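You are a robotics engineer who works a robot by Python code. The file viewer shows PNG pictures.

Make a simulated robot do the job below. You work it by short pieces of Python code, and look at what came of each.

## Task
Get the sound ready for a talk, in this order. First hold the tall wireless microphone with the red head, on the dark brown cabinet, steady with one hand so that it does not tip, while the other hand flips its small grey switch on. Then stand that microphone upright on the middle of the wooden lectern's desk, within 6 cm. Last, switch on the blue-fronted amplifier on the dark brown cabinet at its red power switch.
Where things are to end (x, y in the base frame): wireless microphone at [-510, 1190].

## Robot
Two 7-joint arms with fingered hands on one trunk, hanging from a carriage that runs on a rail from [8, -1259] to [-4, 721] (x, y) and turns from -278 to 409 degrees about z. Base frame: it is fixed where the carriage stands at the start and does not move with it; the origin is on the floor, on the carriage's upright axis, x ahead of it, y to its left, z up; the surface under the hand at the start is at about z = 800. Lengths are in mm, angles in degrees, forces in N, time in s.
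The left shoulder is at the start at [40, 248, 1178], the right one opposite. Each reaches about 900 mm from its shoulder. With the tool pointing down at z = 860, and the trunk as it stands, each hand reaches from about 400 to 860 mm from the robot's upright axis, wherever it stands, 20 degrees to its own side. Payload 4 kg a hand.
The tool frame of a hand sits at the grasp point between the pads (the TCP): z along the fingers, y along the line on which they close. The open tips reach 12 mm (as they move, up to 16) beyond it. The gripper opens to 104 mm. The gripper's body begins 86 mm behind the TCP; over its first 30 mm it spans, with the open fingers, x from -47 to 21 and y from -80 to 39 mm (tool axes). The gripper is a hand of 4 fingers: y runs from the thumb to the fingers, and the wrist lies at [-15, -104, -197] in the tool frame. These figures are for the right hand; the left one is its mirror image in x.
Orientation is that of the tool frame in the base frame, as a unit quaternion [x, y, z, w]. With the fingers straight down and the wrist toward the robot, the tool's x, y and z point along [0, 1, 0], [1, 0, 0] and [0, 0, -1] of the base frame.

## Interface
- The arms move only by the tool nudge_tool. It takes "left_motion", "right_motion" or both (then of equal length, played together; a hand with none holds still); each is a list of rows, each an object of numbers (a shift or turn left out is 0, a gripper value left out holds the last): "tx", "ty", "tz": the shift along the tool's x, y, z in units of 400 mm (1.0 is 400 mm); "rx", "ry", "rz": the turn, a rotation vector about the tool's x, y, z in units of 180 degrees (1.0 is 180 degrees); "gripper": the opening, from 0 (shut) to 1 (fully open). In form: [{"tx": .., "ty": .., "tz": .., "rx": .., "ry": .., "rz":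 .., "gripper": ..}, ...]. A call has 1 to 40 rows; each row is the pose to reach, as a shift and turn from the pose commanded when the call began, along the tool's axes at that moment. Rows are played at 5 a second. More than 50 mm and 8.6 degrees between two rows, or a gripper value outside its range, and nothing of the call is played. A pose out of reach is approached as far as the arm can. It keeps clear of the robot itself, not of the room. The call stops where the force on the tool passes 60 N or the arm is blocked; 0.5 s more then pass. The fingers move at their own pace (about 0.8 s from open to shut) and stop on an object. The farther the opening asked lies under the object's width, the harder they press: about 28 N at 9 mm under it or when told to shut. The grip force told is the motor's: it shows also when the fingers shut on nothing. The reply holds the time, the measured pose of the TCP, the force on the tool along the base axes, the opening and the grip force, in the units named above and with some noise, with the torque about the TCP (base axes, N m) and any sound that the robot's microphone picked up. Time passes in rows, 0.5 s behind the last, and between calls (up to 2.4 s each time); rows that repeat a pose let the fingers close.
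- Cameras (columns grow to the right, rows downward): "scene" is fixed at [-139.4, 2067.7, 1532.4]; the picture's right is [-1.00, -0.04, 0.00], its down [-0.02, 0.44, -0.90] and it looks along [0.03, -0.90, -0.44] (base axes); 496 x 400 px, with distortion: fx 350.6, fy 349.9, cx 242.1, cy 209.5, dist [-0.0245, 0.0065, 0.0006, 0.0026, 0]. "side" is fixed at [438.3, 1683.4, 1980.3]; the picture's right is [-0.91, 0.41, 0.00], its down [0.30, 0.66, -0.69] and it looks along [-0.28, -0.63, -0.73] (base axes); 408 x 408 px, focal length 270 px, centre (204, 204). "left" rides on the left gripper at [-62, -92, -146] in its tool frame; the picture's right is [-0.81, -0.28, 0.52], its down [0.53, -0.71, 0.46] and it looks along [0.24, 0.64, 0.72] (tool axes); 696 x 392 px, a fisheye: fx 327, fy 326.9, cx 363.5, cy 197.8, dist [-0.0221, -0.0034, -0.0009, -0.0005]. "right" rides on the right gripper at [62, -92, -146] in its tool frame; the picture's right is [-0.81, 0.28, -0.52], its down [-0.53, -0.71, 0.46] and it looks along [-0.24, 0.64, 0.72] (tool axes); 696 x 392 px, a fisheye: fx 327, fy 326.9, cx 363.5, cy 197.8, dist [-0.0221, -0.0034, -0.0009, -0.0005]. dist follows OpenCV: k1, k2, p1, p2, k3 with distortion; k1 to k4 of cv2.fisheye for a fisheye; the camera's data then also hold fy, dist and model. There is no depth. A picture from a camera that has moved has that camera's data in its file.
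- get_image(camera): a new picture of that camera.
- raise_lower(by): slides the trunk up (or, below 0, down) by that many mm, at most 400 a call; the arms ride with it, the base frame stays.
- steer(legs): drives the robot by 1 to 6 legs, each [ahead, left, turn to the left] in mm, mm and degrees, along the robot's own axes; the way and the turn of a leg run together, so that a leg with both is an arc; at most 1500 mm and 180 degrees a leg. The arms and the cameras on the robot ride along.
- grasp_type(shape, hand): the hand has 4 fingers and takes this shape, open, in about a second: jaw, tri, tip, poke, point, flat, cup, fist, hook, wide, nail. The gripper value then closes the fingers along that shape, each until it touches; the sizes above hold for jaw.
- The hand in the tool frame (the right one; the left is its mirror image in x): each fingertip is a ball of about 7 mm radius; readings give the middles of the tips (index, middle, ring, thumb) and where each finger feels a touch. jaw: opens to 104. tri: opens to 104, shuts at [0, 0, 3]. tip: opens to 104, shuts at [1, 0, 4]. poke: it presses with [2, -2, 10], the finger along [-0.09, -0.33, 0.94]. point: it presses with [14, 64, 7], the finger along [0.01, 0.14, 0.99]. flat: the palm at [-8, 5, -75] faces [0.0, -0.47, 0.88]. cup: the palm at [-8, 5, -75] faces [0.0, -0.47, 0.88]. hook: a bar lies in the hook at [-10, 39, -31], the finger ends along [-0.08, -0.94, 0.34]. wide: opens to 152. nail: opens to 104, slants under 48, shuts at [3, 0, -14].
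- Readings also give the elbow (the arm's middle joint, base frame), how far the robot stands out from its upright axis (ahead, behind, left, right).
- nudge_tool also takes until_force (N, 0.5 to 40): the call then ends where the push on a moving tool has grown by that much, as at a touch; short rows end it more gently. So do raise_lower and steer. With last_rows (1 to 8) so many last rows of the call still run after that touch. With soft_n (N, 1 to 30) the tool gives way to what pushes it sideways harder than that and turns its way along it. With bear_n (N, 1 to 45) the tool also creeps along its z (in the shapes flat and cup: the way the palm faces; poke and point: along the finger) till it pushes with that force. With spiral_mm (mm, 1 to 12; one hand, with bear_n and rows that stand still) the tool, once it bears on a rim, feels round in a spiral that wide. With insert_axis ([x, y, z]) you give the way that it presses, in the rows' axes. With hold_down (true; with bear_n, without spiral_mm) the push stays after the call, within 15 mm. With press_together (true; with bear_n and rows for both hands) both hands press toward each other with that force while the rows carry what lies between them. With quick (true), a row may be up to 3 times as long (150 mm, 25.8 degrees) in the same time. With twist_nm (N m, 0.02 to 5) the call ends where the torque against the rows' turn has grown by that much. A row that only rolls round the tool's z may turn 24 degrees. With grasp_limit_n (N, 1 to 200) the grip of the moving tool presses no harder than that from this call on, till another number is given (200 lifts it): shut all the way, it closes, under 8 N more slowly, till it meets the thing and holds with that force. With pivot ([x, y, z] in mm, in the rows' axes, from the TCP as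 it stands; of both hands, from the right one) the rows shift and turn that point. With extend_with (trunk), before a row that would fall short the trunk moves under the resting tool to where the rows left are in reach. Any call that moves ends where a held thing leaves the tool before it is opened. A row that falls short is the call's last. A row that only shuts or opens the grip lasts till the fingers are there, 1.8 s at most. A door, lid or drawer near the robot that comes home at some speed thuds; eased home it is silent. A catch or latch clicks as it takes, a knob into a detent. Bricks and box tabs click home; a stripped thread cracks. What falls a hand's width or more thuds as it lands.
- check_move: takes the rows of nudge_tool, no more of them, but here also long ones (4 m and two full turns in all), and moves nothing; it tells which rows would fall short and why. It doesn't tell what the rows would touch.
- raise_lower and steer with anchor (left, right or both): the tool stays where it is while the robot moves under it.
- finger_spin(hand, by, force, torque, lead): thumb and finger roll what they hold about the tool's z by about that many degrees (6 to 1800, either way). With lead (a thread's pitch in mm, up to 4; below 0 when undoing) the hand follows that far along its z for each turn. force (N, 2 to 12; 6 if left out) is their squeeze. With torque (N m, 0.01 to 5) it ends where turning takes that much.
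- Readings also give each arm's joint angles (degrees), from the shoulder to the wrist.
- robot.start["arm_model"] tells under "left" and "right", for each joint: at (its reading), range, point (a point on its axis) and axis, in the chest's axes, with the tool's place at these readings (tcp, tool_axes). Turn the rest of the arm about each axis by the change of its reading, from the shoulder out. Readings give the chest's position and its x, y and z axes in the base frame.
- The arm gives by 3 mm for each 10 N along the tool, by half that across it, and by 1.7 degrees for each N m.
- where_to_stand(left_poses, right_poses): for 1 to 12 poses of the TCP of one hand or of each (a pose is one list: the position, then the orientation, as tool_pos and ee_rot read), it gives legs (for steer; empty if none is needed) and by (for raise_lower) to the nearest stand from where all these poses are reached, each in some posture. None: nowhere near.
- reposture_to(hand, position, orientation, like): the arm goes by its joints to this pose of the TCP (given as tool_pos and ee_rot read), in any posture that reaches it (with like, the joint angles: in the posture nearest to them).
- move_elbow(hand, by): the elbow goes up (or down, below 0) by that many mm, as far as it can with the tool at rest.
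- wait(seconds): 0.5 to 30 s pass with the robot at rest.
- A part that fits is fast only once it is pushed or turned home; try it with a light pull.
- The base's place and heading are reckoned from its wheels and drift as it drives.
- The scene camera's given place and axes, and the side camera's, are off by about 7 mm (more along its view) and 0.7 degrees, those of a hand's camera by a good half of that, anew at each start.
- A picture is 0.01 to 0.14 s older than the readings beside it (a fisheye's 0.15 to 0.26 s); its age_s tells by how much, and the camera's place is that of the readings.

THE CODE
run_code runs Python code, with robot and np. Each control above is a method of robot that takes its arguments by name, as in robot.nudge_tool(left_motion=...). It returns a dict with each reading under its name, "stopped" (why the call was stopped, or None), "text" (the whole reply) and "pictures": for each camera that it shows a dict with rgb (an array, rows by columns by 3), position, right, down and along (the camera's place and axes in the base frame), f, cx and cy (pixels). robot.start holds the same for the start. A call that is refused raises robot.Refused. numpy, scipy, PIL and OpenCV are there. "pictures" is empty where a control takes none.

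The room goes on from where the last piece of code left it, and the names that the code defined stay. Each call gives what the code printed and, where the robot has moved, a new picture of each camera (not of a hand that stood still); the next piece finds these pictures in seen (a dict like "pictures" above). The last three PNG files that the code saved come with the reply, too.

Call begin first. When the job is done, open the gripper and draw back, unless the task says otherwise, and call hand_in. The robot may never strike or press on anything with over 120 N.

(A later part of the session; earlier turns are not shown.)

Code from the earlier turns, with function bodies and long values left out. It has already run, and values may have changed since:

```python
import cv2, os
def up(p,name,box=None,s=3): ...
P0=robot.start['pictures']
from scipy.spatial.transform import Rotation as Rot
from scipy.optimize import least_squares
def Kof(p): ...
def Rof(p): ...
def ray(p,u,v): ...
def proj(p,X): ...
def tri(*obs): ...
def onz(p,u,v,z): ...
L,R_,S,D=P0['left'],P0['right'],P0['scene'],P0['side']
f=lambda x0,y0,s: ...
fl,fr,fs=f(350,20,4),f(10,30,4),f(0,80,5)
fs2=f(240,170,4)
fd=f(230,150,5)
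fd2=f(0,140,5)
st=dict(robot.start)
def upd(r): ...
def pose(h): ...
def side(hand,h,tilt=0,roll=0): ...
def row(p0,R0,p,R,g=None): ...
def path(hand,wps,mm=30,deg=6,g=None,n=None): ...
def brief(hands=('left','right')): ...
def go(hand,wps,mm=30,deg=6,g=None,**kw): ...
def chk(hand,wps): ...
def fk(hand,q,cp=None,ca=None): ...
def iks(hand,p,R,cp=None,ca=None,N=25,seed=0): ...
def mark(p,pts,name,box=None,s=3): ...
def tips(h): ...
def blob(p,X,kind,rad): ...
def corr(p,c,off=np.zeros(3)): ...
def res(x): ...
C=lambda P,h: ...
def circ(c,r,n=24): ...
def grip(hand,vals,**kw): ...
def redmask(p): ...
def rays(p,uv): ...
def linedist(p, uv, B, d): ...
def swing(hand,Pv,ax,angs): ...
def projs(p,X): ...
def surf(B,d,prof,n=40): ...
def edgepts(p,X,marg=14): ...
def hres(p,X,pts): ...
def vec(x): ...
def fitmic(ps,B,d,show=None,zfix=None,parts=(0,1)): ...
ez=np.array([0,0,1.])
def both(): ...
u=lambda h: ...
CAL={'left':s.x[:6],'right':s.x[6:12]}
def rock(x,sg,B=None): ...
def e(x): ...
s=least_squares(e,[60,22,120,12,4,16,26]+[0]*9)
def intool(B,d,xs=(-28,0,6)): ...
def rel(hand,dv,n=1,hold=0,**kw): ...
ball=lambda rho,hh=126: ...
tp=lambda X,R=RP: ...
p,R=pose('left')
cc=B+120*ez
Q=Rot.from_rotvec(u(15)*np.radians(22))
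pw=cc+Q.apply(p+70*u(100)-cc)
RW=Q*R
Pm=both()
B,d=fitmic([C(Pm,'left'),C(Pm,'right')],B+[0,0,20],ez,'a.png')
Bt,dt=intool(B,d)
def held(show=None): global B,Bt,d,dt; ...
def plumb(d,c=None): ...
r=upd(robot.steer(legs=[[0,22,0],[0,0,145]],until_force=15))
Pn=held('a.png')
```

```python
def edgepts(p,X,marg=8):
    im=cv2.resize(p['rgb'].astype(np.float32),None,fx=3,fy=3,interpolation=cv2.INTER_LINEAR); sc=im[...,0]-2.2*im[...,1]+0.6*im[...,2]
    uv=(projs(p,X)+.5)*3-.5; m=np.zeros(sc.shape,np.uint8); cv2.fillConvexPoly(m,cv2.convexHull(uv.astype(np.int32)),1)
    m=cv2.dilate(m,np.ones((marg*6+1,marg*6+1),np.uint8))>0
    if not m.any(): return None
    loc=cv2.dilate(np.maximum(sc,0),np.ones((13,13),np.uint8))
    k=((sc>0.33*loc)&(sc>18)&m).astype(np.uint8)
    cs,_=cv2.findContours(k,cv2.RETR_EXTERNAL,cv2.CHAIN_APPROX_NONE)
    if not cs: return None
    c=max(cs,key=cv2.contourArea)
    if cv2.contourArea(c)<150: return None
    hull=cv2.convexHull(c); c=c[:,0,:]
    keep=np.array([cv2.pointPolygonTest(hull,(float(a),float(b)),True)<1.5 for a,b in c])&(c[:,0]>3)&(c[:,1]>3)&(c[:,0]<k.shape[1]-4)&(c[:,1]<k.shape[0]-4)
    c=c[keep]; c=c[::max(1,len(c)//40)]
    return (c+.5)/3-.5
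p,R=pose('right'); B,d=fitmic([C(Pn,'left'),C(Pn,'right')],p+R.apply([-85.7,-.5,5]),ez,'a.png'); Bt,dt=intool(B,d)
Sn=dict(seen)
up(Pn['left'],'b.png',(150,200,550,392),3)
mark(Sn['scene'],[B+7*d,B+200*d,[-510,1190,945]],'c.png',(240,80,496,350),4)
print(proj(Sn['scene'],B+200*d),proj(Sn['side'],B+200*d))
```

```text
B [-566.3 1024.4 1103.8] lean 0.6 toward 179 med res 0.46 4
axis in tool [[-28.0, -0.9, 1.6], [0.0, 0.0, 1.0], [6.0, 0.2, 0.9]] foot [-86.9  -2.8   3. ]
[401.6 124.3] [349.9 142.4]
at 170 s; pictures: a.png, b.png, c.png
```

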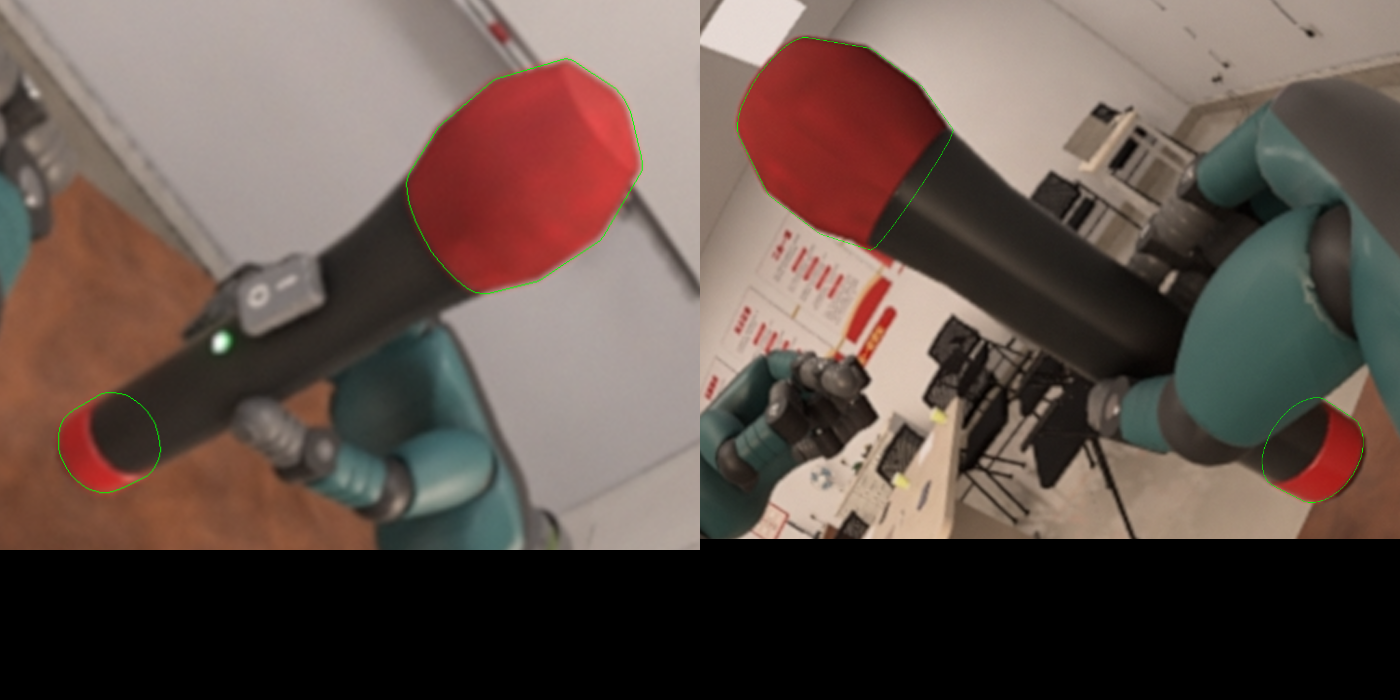

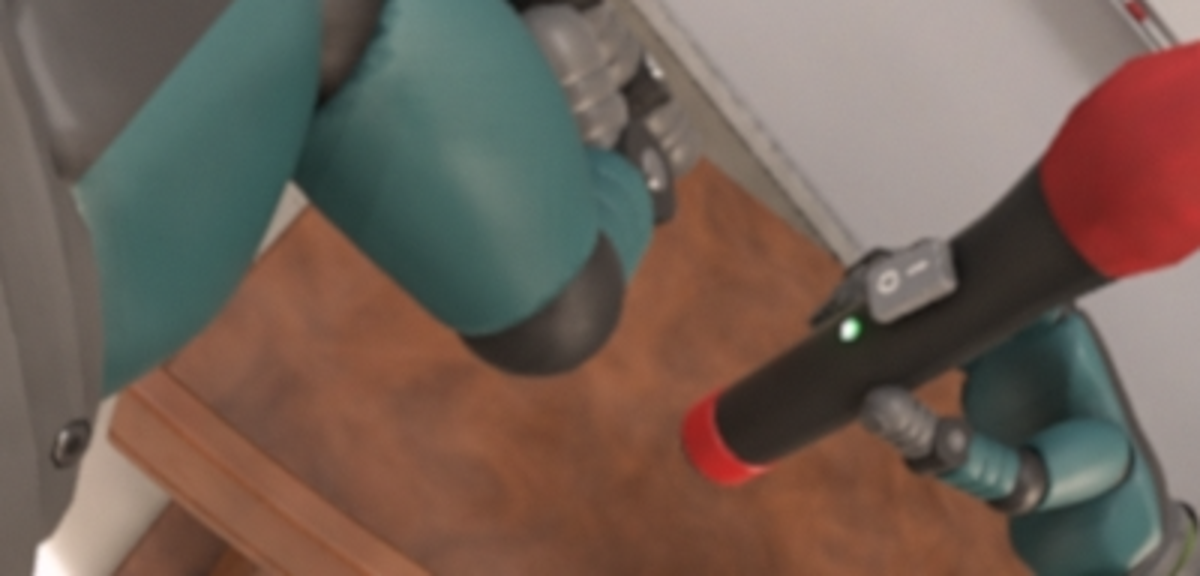

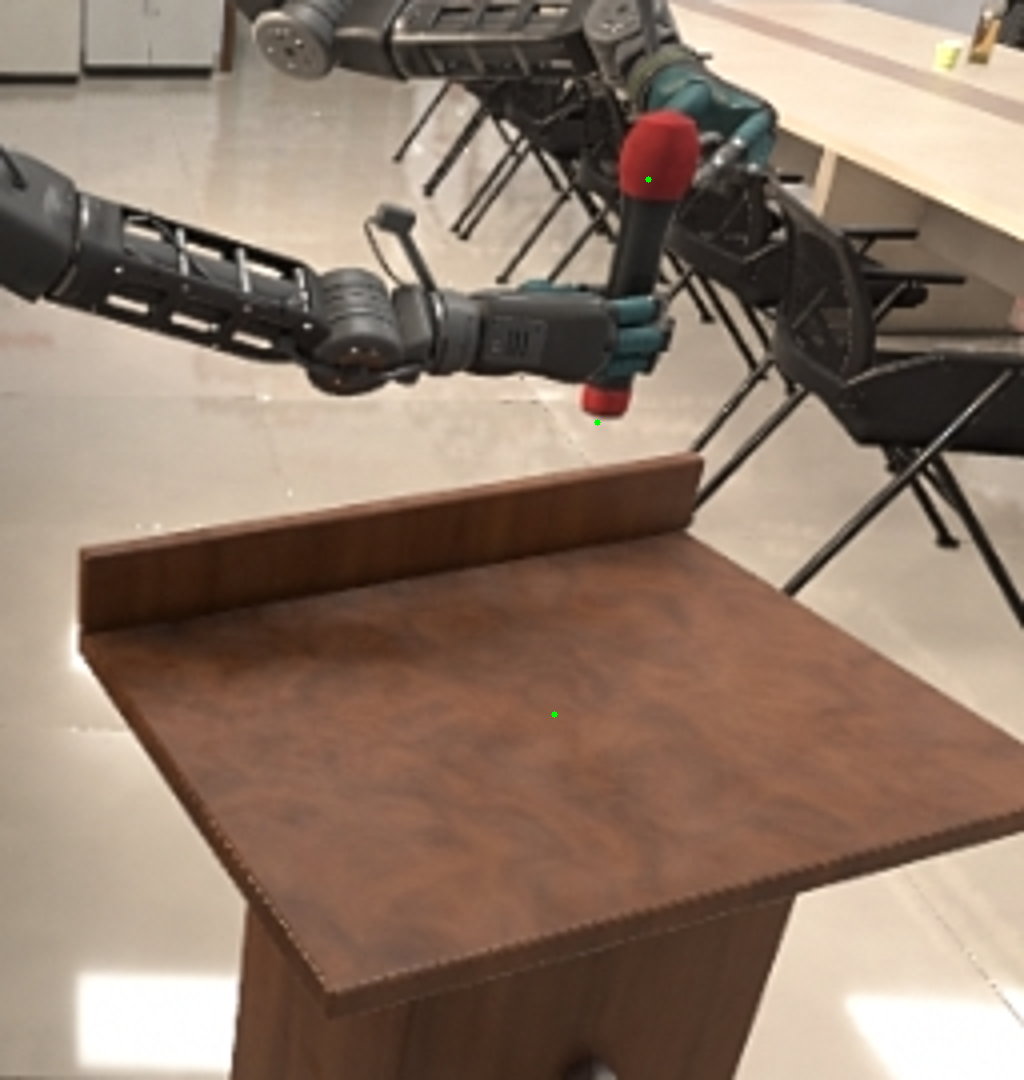

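```python
def cen(p,uv,rad=16):
    im=p['rgb'].astype(float); sc=im[...,0]-2.2*im[...,1]+.6*im[...,2]; yy,xx=np.mgrid[:sc.shape[0],:sc.shape[1]]
    m=(sc>28)&(np.hypot(xx-uv[0],yy-uv[1])<rad); n_,lab,stt,c=cv2.connectedComponentsWithStats(m.astype(np.uint8)); i=1+np.argmax(stt[1:,4]); return c[i]
known=[(np.array([626,287.5,806+197.]),P0),(B+197*d,Sn),(B+7*d,Sn),(np.array([626,287.5,813.]),P0)]
KO=[(c,X,cen(P[c],proj(P[c],X),14)) for X,P in known for c in ('scene','side')]
gl=f(150,200,3); ln=C(Pn,'left')
TP={'near':[('scene',fs2(332,634)),('side',fd(583,730))],'left':[('scene',fs2(90,274)),('side',fd(190,445))],'far':[('scene',fs2(690,170)),('side',fd(490,162)),('L',gl(165,368))],'right':[('side',fd(843,340)),('L',gl(706,157))],'lipL':[('scene',fs2(88,194)),('side',fd(197,399))],
'ampsw':[('scene',fs(231,752)),('side',fd2(464,742))],'ampc':[('scene',fs(178,722)),('side',fd2(447,752))],'ampb':[('scene',fs(215,828)),('side',fd2(478,800))],'cab':[('scene',fs(305,910)),('side',fd2(627,845))]}
X0=[[-295,1477,945],[-162,1110,945],[-710,913,945],[-820,1283,945],[-158,1105,1020],[644,974,880],[650,1009,925],[650,1006,830],[540,1093,820]]
def e(x):
    cams={'scene':corr(S,x[:6]),'side':corr(D,x[6:12]),'L':ln}; Xs=x[12:].reshape(-1,3)
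    o=[(proj(cams[c],X)-uv)/1.2 for c,X,uv in KO]+[(proj(cams[c],Xs[i])-np.array(uv))/(2 if c=='L' else .6) for i,k in enumerate(TP) for c,uv in TP[k]]
    return np.concatenate(o+[x[0:3]/.6,x[3:6]/7,x[6:9]/.6,x[9:12]/7,[(Xs[8,2]-806)/2]])
s=least_squares(e,np.concatenate([np.zeros(12),np.ravel(X0)])); print(s.x[:12],np.abs(s.fun).max())
CAL['scene'],CAL['side']=s.x[:6],s.x[6:12]; W=dict(zip(TP,s.x[12:].reshape(-1,3)))
for k in W: print(k,W[k])
print('middle',np.mean([W[k] for k in ('near','left','far','right')],0))
```

```text
Traceback (most recent call last):
  File "code40", line 5, in <module>
    KO=[(c,X,cen(P[c],proj(P[c],X),14)) for X,P in known for c in ('scene','side')]
             ~~~^^^^^^^^^^^^^^^^^^^^^^
  File "code40", line 3, in cen
    m=(sc>28)&(np.hypot(xx-uv[0],yy-uv[1])<rad); n_,lab,stt,c=cv2.connectedComponentsWithStats(m.astype(np.uint8)); i=1+np.argmax(stt[1:,4]); return c[i]
                                                                                                                        ~~~~~~~~~^^^^^^^^^^^
ValueError: attempt to get argmax of an empty sequence
at 170 s; pictures: none, as the robot has not moved
```

```python
KO=[]
for X,P in known:
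    for c in ('scene','side'):
        try: uv=cen(P[c],proj(P[c],X),15); KO.append((c,X,uv)); print(c,X,uv-proj(P[c],X))
        except ValueError: print(c,X,'none')
gl=f(150,200,3); ln=C(Pn,'left')
TP={'near':[('scene',fs2(332,634)),('side',fd(583,730))],'left':[('scene',fs2(90,274)),('side',fd(190,445))],'far':[('scene',fs2(690,170)),('side',fd(490,162)),('L',gl(165,368))],'right':[('side',fd(843,340)),('L',gl(706,157))],'lipL':[('scene',fs2(88,194)),('side',fd(197,399))],
'ampsw':[('scene',fs(231,752)),('side',fd2(464,742))],'ampc':[('scene',fs(178,722)),('side',fd2(447,752))],'ampb':[('scene',fs(215,828)),('side',fd2(478,800))],'cab':[('scene',fs(305,910)),('side',fd2(627,845))]}
X0=[[-295,1477,945],[-162,1110,945],[-710,913,945],[-820,1283,945],[-158,1105,1020],[644,974,880],[650,1009,925],[650,1006,830],[540,1093,820]]
def e(x):
    cams={'scene':corr(S,x[:6]),'side':corr(D,x[6:12]),'L':ln}; Xs=x[12:].reshape(-1,3)
    o=[(proj(cams[c],X)-uv)/1.2 for c,X,uv in KO]+[(proj(cams[c],Xs[i])-np.array(uv))/(2 if c=='L' else .6) for i,k in enumerate(TP) for c,uv in TP[k]]
    return np.concatenate(o+[x[0:3]/.6,x[3:6]/7,x[6:9]/.6,x[9:12]/7,[(Xs[8,2]-806)/2]])
s=least_squares(e,np.concatenate([np.zeros(12),np.ravel(X0)]),loss='soft_l1'); print(s.x[:12],np.abs(s.fun).max())
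CAL['scene'],CAL['side']=s.x[:6],s.x[6:12]; W=dict(zip(TP,s.x[12:].reshape(-1,3)))
for k in W: print(k,W[k])
print('middle',np.mean([W[k] for k in ('near','left','far','right')],0))
p,R=pose('right'); TG=np.array([-510,1190.])
pa=p+[TG[0]-B[0],TG[1]-B[1],0]
for dz in (0,-170):
    for q in iks('right',pa+[0,0,-175],R,cp=np.array(st['chest position'])+[0,0,-190+dz*0],N=6): print(q,fk('right',q,np.array(st['chest position'])+[0,0,-190])[2][[3,5]].round().tolist())
    break
chk('right',[(pa,R)])
```

```text
scene [ 626.   287.5 1003. ] [ 2.6 -6.9]
side [ 626.   287.5 1003. ] [-0.4  1.8]
scene [-568.3 1024.5 1300.8] [ 2.2 -5.6]
side [-568.3 1024.5 1300.8] [-0.8  0.7]
scene [-566.3 1024.4 1110.8] [ 1.8 -5.4]
side [-566.3 1024.4 1110.8] none
scene [626.  287.5 813. ] [ 2.7 -6.4]
side [626.  287.5 813. ] [0.1 2.8]
[ 1.   0.2  0.1 -2.   0.2 -5.5 -0.4 -0.  -0.2  2.   1.1 -0.4] 20.77854502829163
near [-298.3 1475.2  921.7]
left [-163.1 1103.3  930.8]
far [-715.3  910.8  936.1]
right [-741.1 1304.6 1016.1]
lipL [-159.1 1100.6 1002.7]
ampsw [654.3 968.8 862. ]
ampc [ 660.5 1004.9  909.7]
ampb [ 661.1 1001.4  814.7]
cab [ 548.5 1090.6  805.9]
middle [-479.5 1198.5  951.2]
[ 46.7  36.2 -76.4  64.1  47.3  26.6 102.2] [[14.0, 1198.0, 1172.0], [-293.0, 1242.0, 1004.0]]
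every row is in reach
right fingertips at the last pose, as now bent (base frame): [[-528.0, 1204.0, 1196.0], [-528.0, 1205.0, 1179.0], [-524.0, 1208.0, 1163.0], [-498.0, 1173.0, 1190.0]]
at 170 s; pictures: scene, side
```

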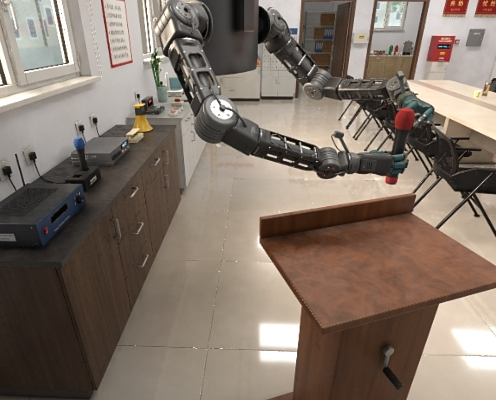

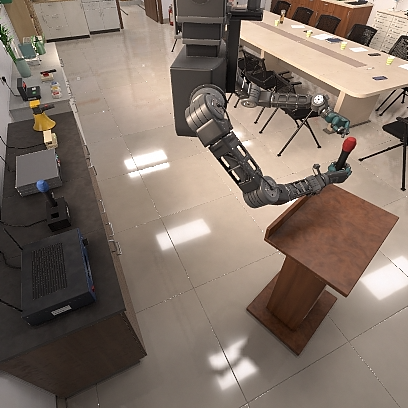

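```python
for z in (920,930):
    print(z,onz(ln,*gl(706,157),z),onz(ln,*gl(165,368),z),onz(C(P0,'side'),*fd(843,340),z),onz(C(P0,'side'),*fd(583,730),z),onz(C(P0,'scene'),*fs2(332,634),z))
print(ln['position'])
cs=[onz(C(P0,'side'),*fd(*a),928) for a in [(583,730),(190,445),(490,162),(843,340)]]; print(np.array(cs),np.mean(cs,0))
pts=[cs[i]+(cs[(i+1)%4]-cs[i])*t for i in range(4) for t in np.linspace(0,1,20)]
mark(ln,pts,'a.png',(100,150,600,392),2.5); mark(C(Pn,'right'),pts,'b.png',(300,100,696,392),2.5)
```

```text
920 [-684.1 1339.8  920. ] [-728.3  921.9  920. ] [-861.8 1266.4  920. ] [-299.6 1474.9  920. ] [-298.8 1473.5  920. ]
930 [-682.8 1327.8  930. ] [-726.1  918.9  930. ] [-849.5 1270.3  930. ] [-292.6 1476.9  930. ] [-296.2 1483.3  930. ]
[-625.1  783.9 1382.5]
[[-294.  1476.5  928. ]
 [-165.1 1101.6  928. ]
 [-716.4  903.1  928. ]
 [-852.  1269.5  928. ]] [-506.9 1187.7  928. ]
at 170 s; pictures: a.png, b.png
```

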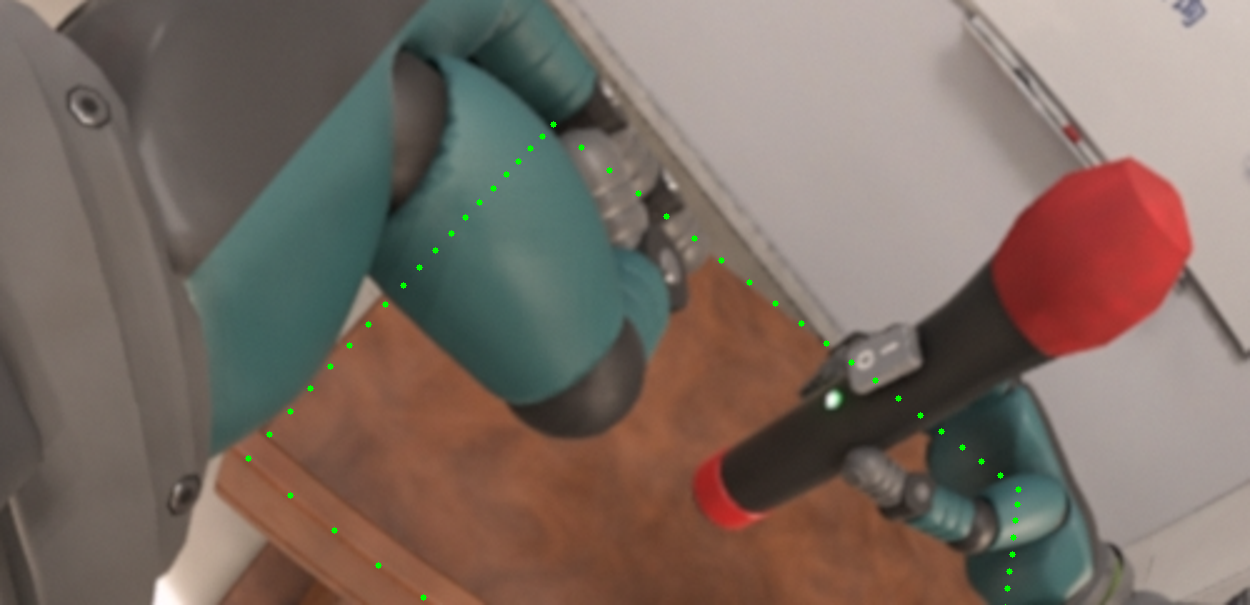

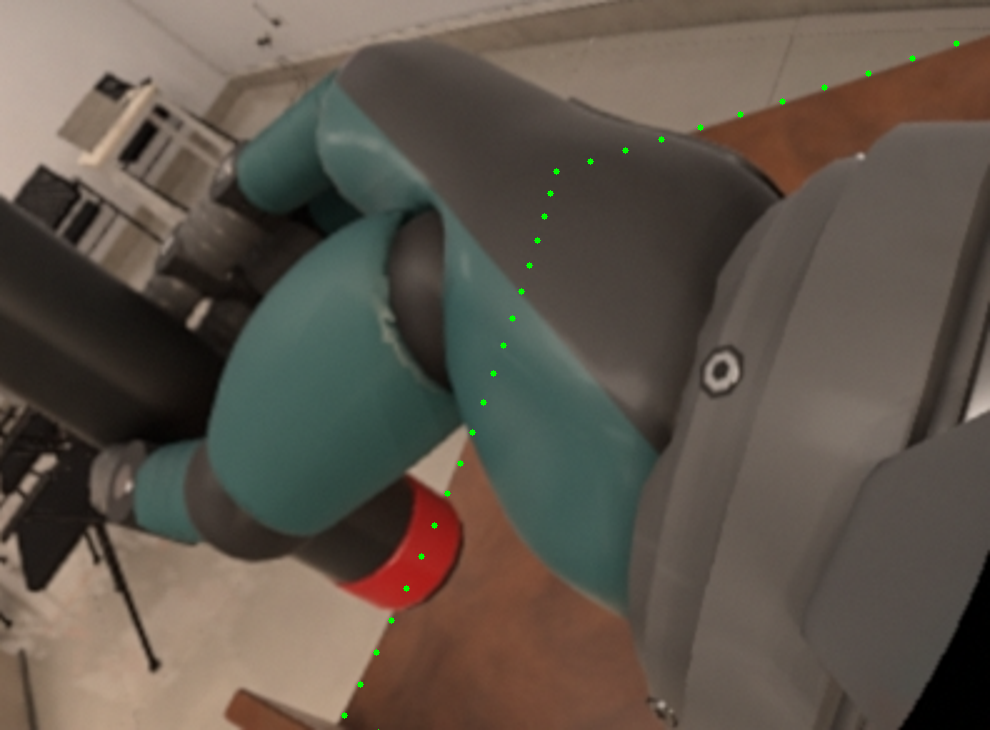

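```python
pl,Rl=pose('left'); dv=np.array([TG[0]-B[0],TG[1]-B[1],0])
go('right',[(pa,R)],mm=12)
chk('left',[(pl+dv*.85+[0,0,25],Rl)])
go('left',[(pl+dv*.85+[0,0,25],Rl)],mm=25)
r=upd(robot.raise_lower(by=-130,until_force=6)); brief(); Po=held('a.png')
```

```text
every row is in reach
left fingertips at the last pose, as now bent (base frame): [[-601.0, 1063.0, 1285.0], [-622.0, 1018.0, 1297.0], [-626.0, 1003.0, 1287.0], [-618.0, 1029.0, 1308.0]]
t 184.1 stopped None base [-4.0, 715.0, 146.7] chest [-3.7, 714.1, 1419.5]
  left [-602.5, 1059.4, 1155.3] [-0.445, 0.718, 0.244, 0.476] F [0.9, 0.2, -0.3] T [0.01, 0.0, -0.01] w 0.0 g 0.0 
    q [39.1, 21.1, -34.5, 76.1, 69.6, -39.2, 42.2] elb [-409.8, 562.0, 1198.1]
  right [-508.8, 1188.6, 1061.0] [-0.26, 0.669, -0.236, -0.655] F [-0.1, -0.5, -2.2] T [0.01, -0.02, 0.01] w 29.0 g 20.9 
    q [53.4, 35.2, -91.1, 61.0, 62.2, 33.3, 96.3] elb [-4.9, 1202.8, 1251.9]
B [-508.8 1186.9  974. ] lean 1.5 toward 146 med res 0.88 4
axis in tool [[-28.0, -0.4, 2.3], [0.0, 1.0, 1.7], [6.0, 1.3, 1.6]] foot [-86.8  -3.4   3.7]
[[6.2, 18.9, 4.0], [-11.1, 17.9, 2.7], [-26.8, 17.3, 2.0], [0.0, -15.2, 2.4]] 20.9
at 184 s; pictures: scene, right, left, side, a.png
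```

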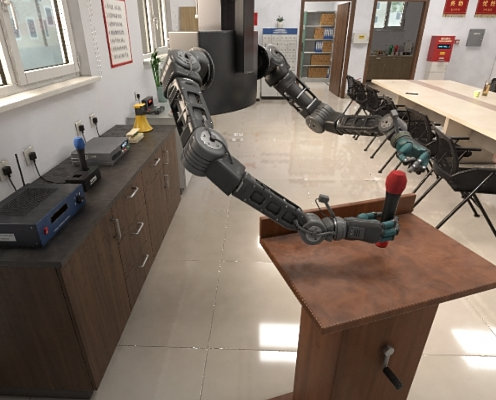

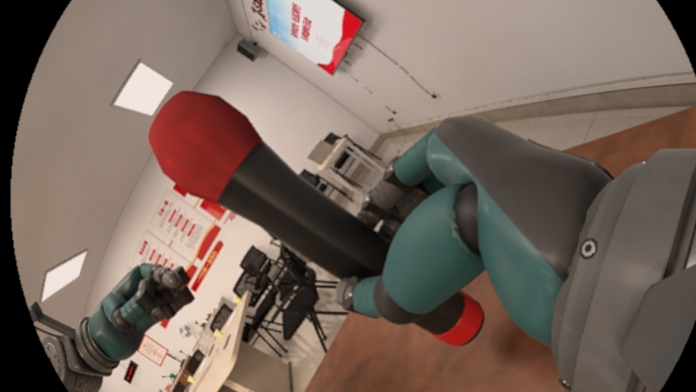

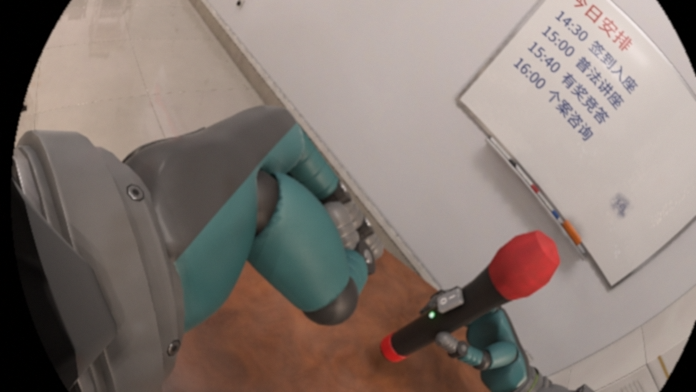

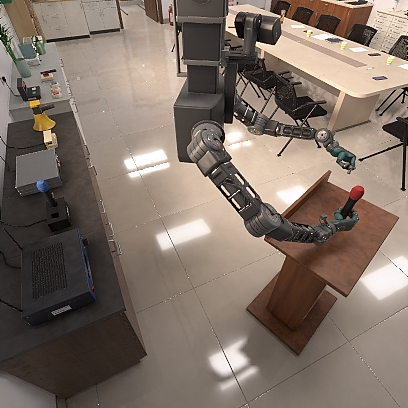

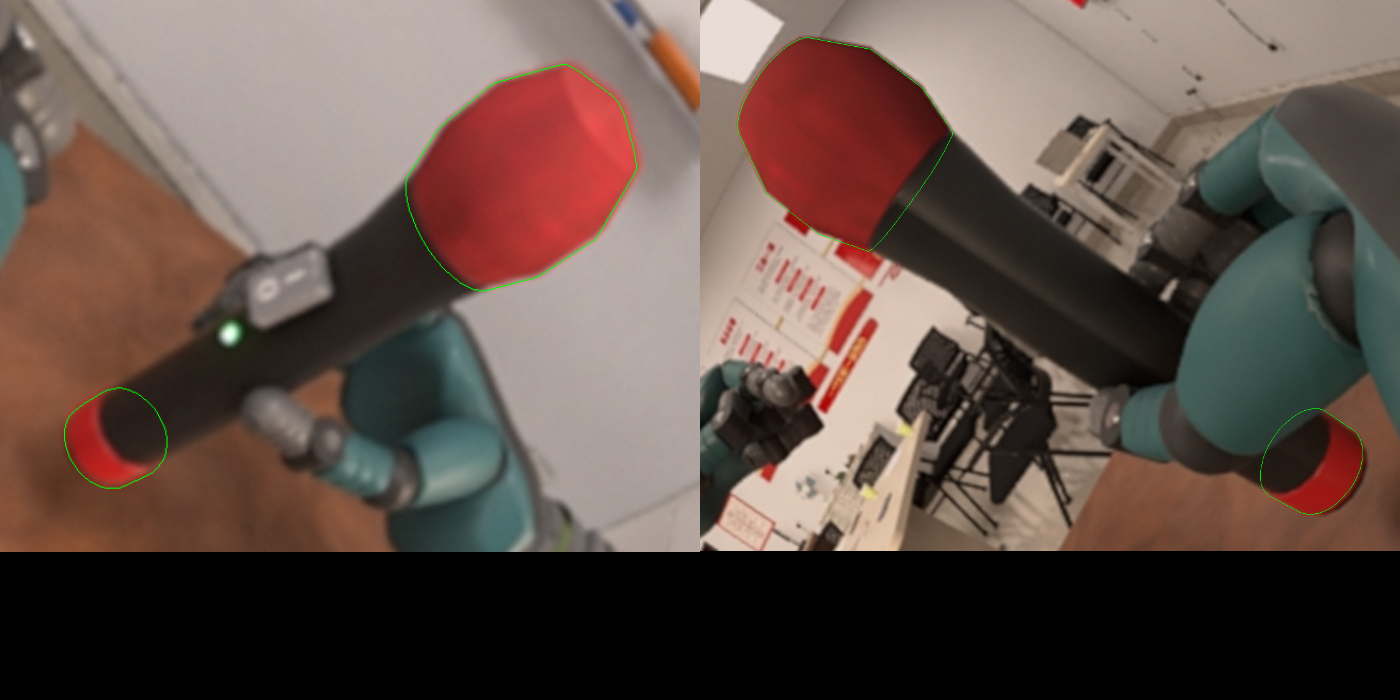

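```python
pp,Rp=plumb((d*.75+ez*.25)/np.linalg.norm(d*.75+ez*.25))
go('right',[(pp+[0,0,-28],Rp)],mm=4,until_force=3); print(st['stopped'],st['right_tool_pos'])
r=rel('right',[0,0,-36],36,until_force=2.5); print(r['stopped'],[l for l in r['text'].split('\n') if 'heard' in l])
r=upd(robot.wait(seconds=1)); brief(['right']); print(r['right_mean force']); Pp=held('a.png')
```

```text
None [-509.4, 1189.6, 1030.5]
stopped in row 19 (right hand): the force on the tool changed by as much as was asked; the commanded pose now lies on the row's line, as far along as the tool got []
t 191.4 stopped None base [-4.0, 715.0, 146.7] chest [-3.7, 714.1, 1419.5]
  right [-510.0, 1187.7, 1017.0] [-0.265, 0.664, -0.231, -0.66] F [0.2, 0.1, -2.8] T [-0.01, 0.01, 0.0] w 28.7 g 20.9 
    q [50.8, 28.0, -93.2, 47.6, 58.4, 40.6, 101.1] elb [-31.3, 1172.1, 1229.7]
[-0.17, 0.07, -2.22]
B [-510.6 1188.8  931. ] lean 0.0 toward 22 med res 0.44 4
axis in tool [[-28.0, -0.0, 0.3], [0.0, 1.2, -0.4], [6.0, 1.4, -0.5]] foot [-86.   -2.5   1.6]
[[5.7, 17.6, 3.0], [-11.3, 18.0, 4.1], [-26.9, 17.7, 0.4], [-0.1, -16.0, 2.1]] 20.9
at 191 s; pictures: scene, right, side, a.png
```

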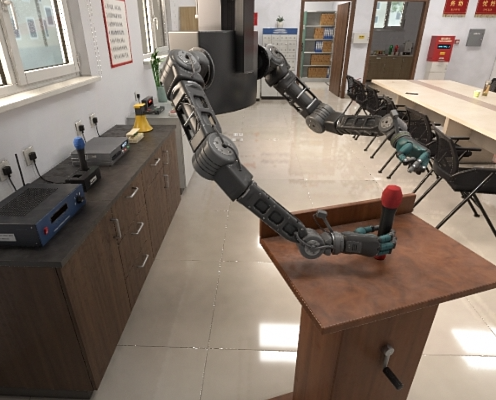

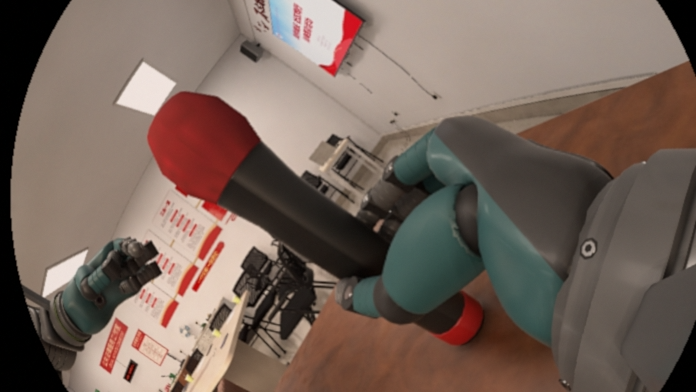

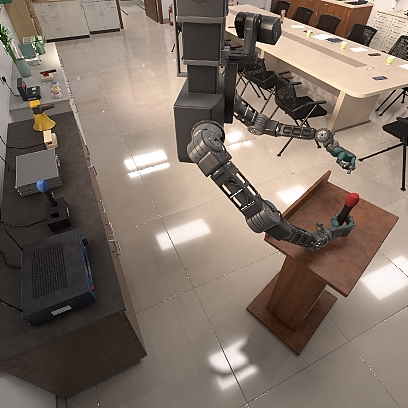

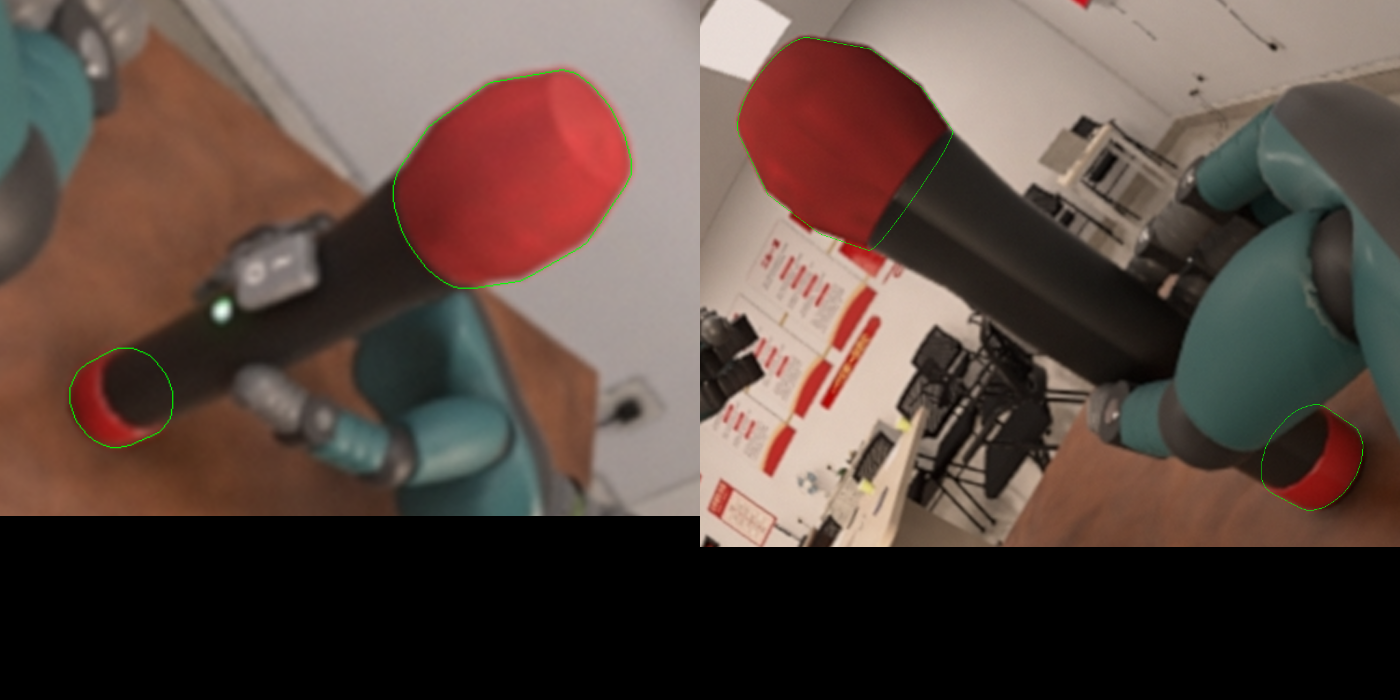

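```python
for i in range(5):
    r=rel('right',[0,0,-0.6],1,4); F_=r['right_mean force']; print(r['right_tool_pos'],F_,r['right_ft_torque'])
    if F_[2]>-0.3: break
Pp=held('a.png')
```

```text
[-510.0, 1187.5, 1016.9] [0.15, 0.13, -1.24] [0.06, 0.06, 0.02]
[-510.2, 1187.6, 1016.5] [0.7, -0.38, 1.9] [0.04, -0.01, -0.01]
B [-511.  1188.3  931.1] lean 0.3 toward -166 med res 0.38 4
axis in tool [[-28.0, 0.1, 1.1], [0.0, 1.3, 0.5], [6.0, 1.6, 0.4]] foot [-85.3  -2.4   2.2]
[[6.2, 17.2, 3.6], [-10.6, 18.2, 3.3], [-27.6, 16.8, 0.6], [1.2, -16.7, 1.9]] 21.0
at 194 s; pictures: scene, side, a.png
```

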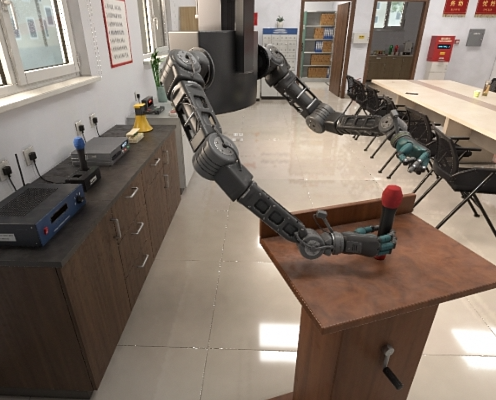

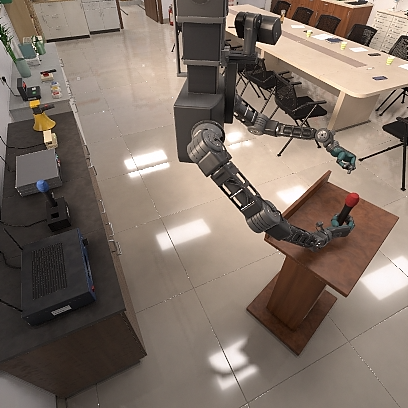

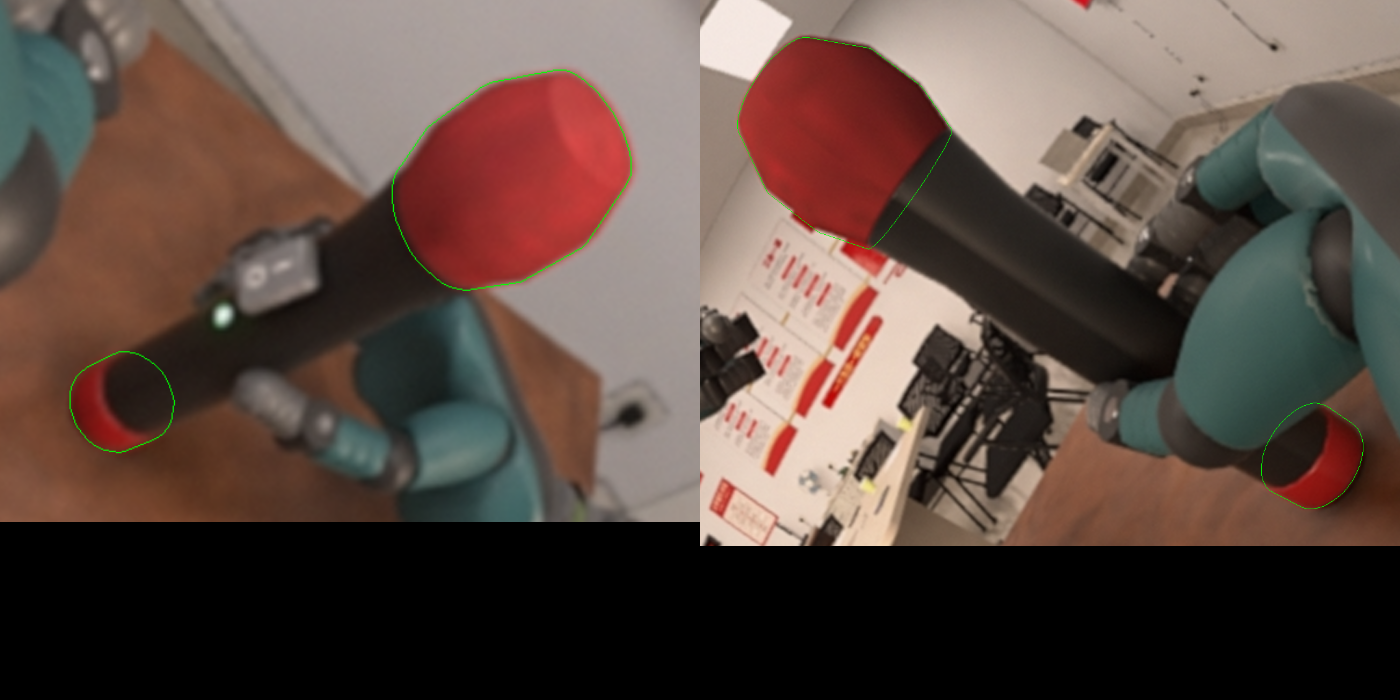

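```python
r=grip('right',[.15,.15],grasp_limit_n=10); r=grip('right',[.15,.15],grasp_limit_n=4); print(r['right_grasp_force'],r['right_width'])
r=grip('right',[.3,.34,.38,.42,.42]); r=upd(robot.wait(seconds=1.5)); brief(['right']); print(r.get('right_touch'),r['right_mean force'])
Pq=both(); B,d=fitmic([C(Pq,'left'),C(Pq,'right')],B,ez,'a.png'); intool(B,d)
```

```text
4.3 29.7
t 199.0 stopped None base [-4.0, 715.0, 146.7] chest [-3.8, 714.2, 1419.5]
  right [-510.2, 1187.9, 1016.8] [-0.265, 0.665, -0.231, -0.659] F [0.4, 0.4, -0.4] T [0.02, 0.01, 0.01] w 42.4 g 0.0 
    q [50.8, 27.9, -93.2, 47.5, 58.4, 40.7, 101.2] elb [-29.0, 1173.1, 1227.1]
None [0.29, -0.08, -0.01]
B [-510.4 1188.   930.6] lean 0.4 toward -140 med res 0.59 4
axis in tool [[-28.0, -1.0, 1.2], [0.0, 0.2, 0.7], [6.0, 0.5, 0.6]] foot [-86.1  -3.4   2.3]
at 199 s; pictures: scene, right, side, a.png
```

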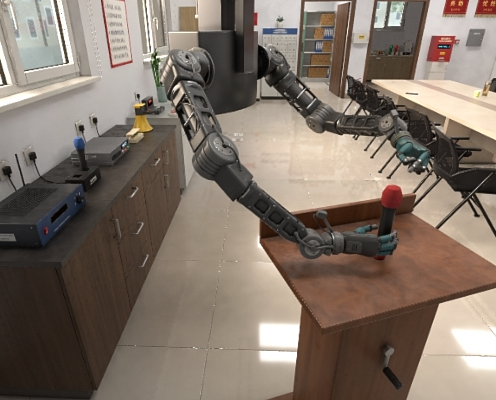

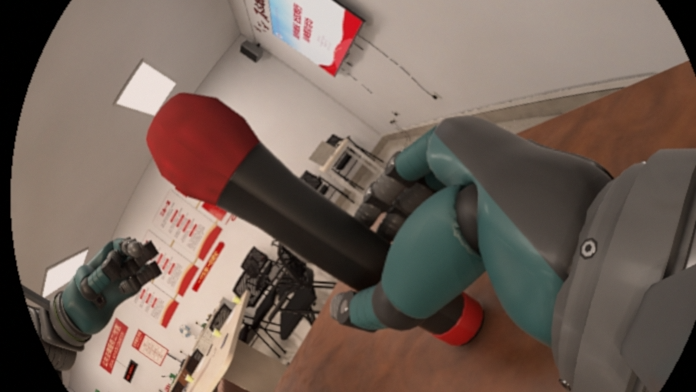

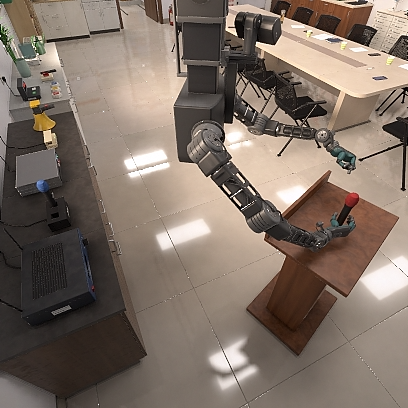

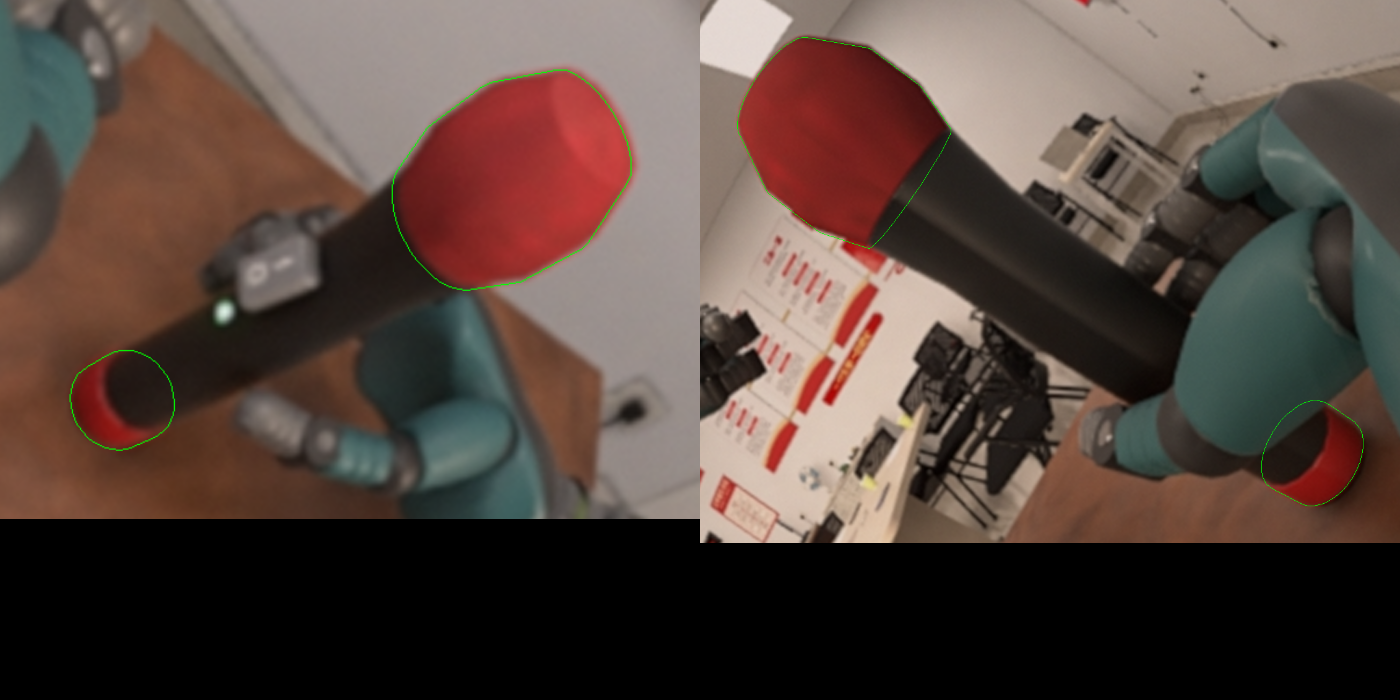

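```python
grip('right',[.5,.6,.7,.8,.85,.85])
p,R=pose('right'); zb=R.apply([0,0,1]); zb[2]=0; zb/=np.linalg.norm(zb)
go('right',[(p-40*zb+[0,0,5],R),(p-110*zb+[0,0,30],R),(p-130*zb+[0,0,100],R)],mm=10,until_force=5); print(st['stopped'])
Pr=both(); B,d=fitmic([C(Pr,'left'),C(Pr,'right')],B,ez,'a.png')
r=upd(robot.raise_lower(by=170)); brief()
```

```text
None
B [-510.5 1187.7  932.5] lean 0.3 toward -157 med res 0.54 4
t 212.0 stopped None base [-4.0, 715.0, 146.7] chest [-4.6, 713.6, 1588.2]
  left [-601.2, 1060.7, 1326.0] [-0.445, 0.718, 0.244, 0.476] F [0.0, -0.6, -0.5] T [-0.04, -0.05, 0.02] w 0.0 g 0.0 
    q [39.2, 21.2, -34.8, 76.2, 69.7, -39.1, 42.3] elb [-406.4, 558.4, 1364.7]
  right [-411.4, 1274.4, 1285.0] [-0.265, 0.665, -0.231, -0.659] F [0.3, 0.0, -0.5] T [-0.02, -0.01, -0.02] w 88.8 g 0.1 
    q [57.8, 55.0, -94.6, 74.4, 56.1, 37.1, 105.9] elb [83.3, 1248.2, 1473.7]
at 212 s; pictures: scene, right, left, side, a.png
```

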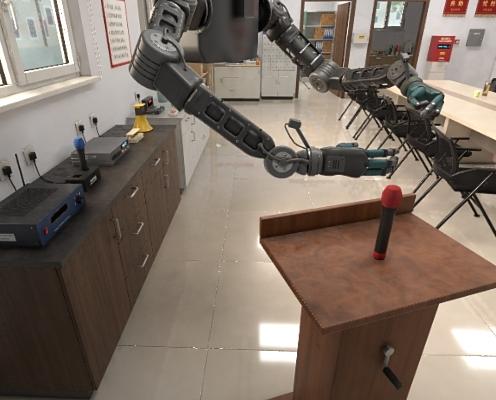

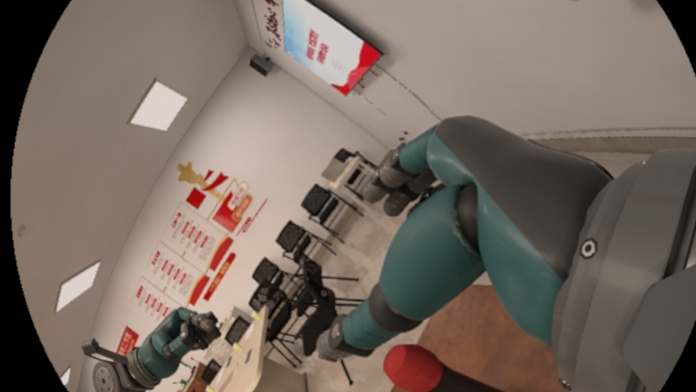

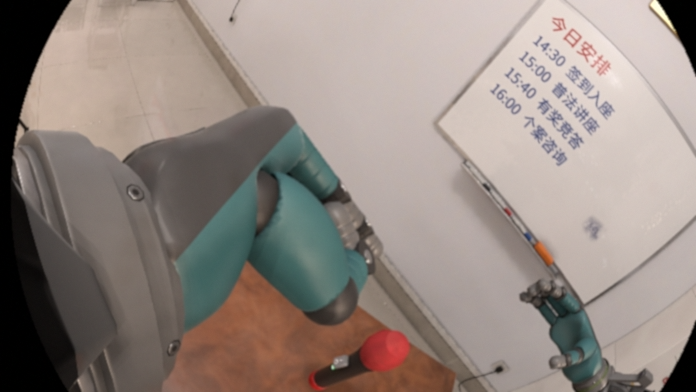

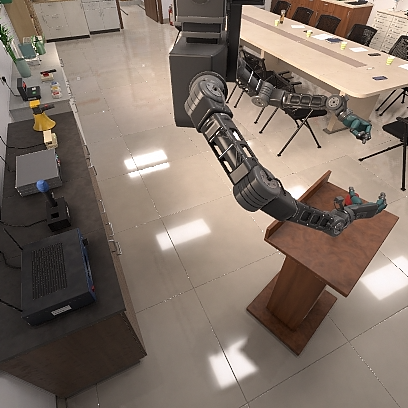

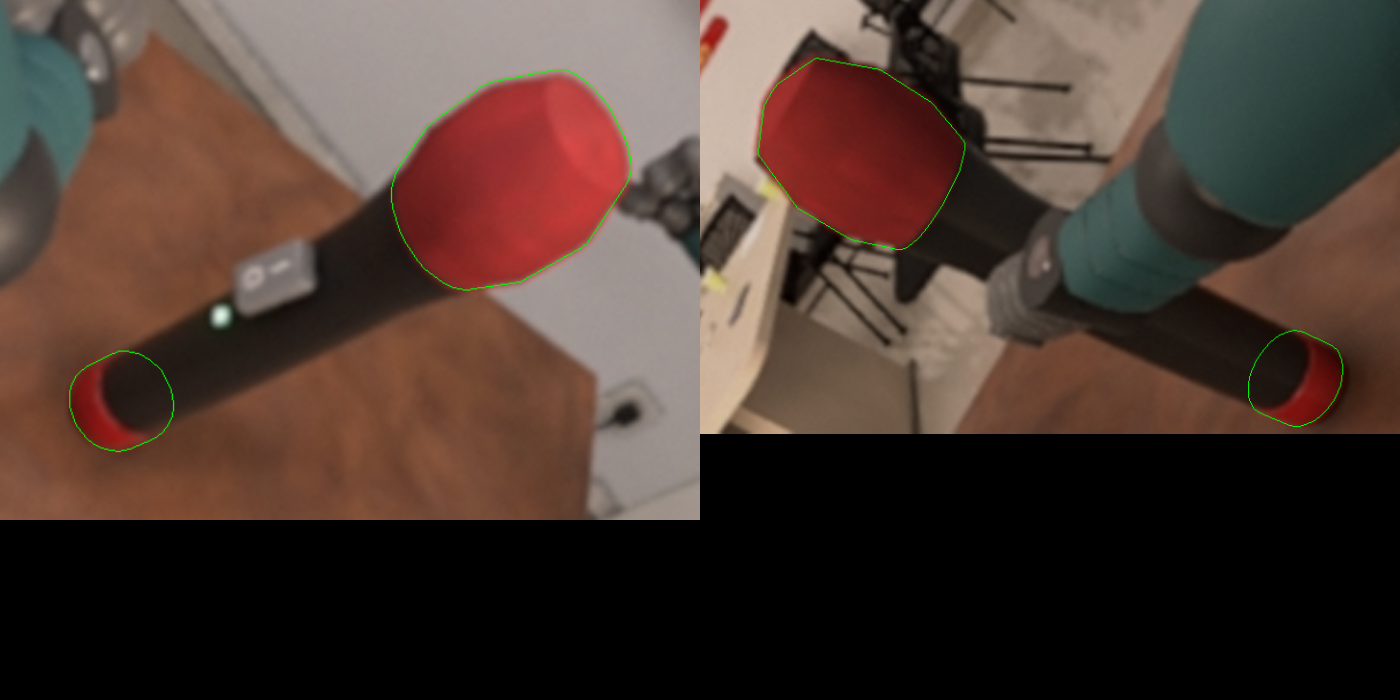

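```python
r=upd(robot.steer(legs=[[0,0,-146.7]])); brief()
p,R=pose('right'); tuck=np.array([500,st['chest position'][1]-200,st['chest position'][2]-30])
chk('right',[(tuck,side('right',65,10))]); go('right',[(tuck,side('right',65,10))])
r=upd(robot.steer(legs=[[0,-200,0]])); brief()
SW=W['ampsw'].copy(); RA=side('left',12,22)
for q in iks('left',SW-[10,0,0],RA,cp=(-3,515,1230),N=12): print(q,fk('left',q,(-3,515,1230))[2][[3,5]].round().tolist())
```

```text
t 218.4 stopped None base [-4.7, 716.6, -0.9] chest [-4.5, 713.5, 1588.2]
  left [685.5, 733.9, 1325.0] [0.57, 0.624, -0.391, 0.365] F [-1.0, 0.1, 0.0] T [0.02, 0.02, -0.03] w 0.0 g 0.1 
    q [39.2, 21.3, -34.7, 76.2, 69.6, -39.2, 42.4] elb [261.1, 1057.4, 1368.0]
  right [636.2, 451.2, 1285.5] [0.566, 0.436, 0.572, -0.404] F [-0.3, -0.3, 0.3] T [0.0, -0.03, 0.0] w 88.8 g 0.0 
    q [57.9, 55.1, -94.5, 74.4, 56.1, 37.0, 105.9] elb [201.8, 211.3, 1471.8]
every row is in reach
right fingertips at the last pose, as now bent (base frame): [[549.0, 498.0, 1563.0], [547.0, 496.0, 1547.0], [545.0, 489.0, 1531.0], [454.0, 540.0, 1557.0]]
t 223.6 stopped None base [-4.5, 515.0, -1.4] chest [-3.2, 513.7, 1588.1]
  left [687.3, 534.8, 1324.4] [0.569, 0.624, -0.392, 0.365] F [-0.1, 0.7, 0.0] T [0.01, 0.0, 0.04] w 0.0 g 0.0 
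    q [39.2, 21.3, -34.7, 76.2, 69.6, -39.1, 42.4] elb [261.2, 857.3, 1365.3]
  right [502.2, 315.7, 1557.5] [0.646, 0.414, 0.541, -0.343] F [0.6, 0.7, 0.2] T [0.01, -0.01, 0.03] w 88.8 g 0.0 
    q [6.0, 55.0, 1.9, 137.4, 48.3, -41.0, 102.7] elb [74.3, -3.6, 1407.6]
[ 10.3   5.1   6.2  84.9 -58.1 -50.7 143.4] [[131.0, 792.0, 918.0], [482.0, 827.0, 922.0]]
[ 13.6  29.8 -21.   84.9 -39.5 -68.3 161. ] [[141.0, 912.0, 958.0], [482.0, 827.0, 922.0]]
[ 13.   28.4 -19.1  84.9 139.3  67.4 -20.2] [[139.0, 906.0, 954.0], [482.0, 827.0, 922.0]]
[  69.3   50.7 -110.7   84.9    3.5  -82.1 -157.2] [[257.0, 991.0, 1139.0], [482.0, 827.0, 922.0]]
[  85.5   43.3 -136.1   84.9 -164.    80.    35. ] [[295.0, 964.0, 1188.0], [482.0, 827.0, 922.0]]
at 224 s; pictures: scene, right, left, side
```

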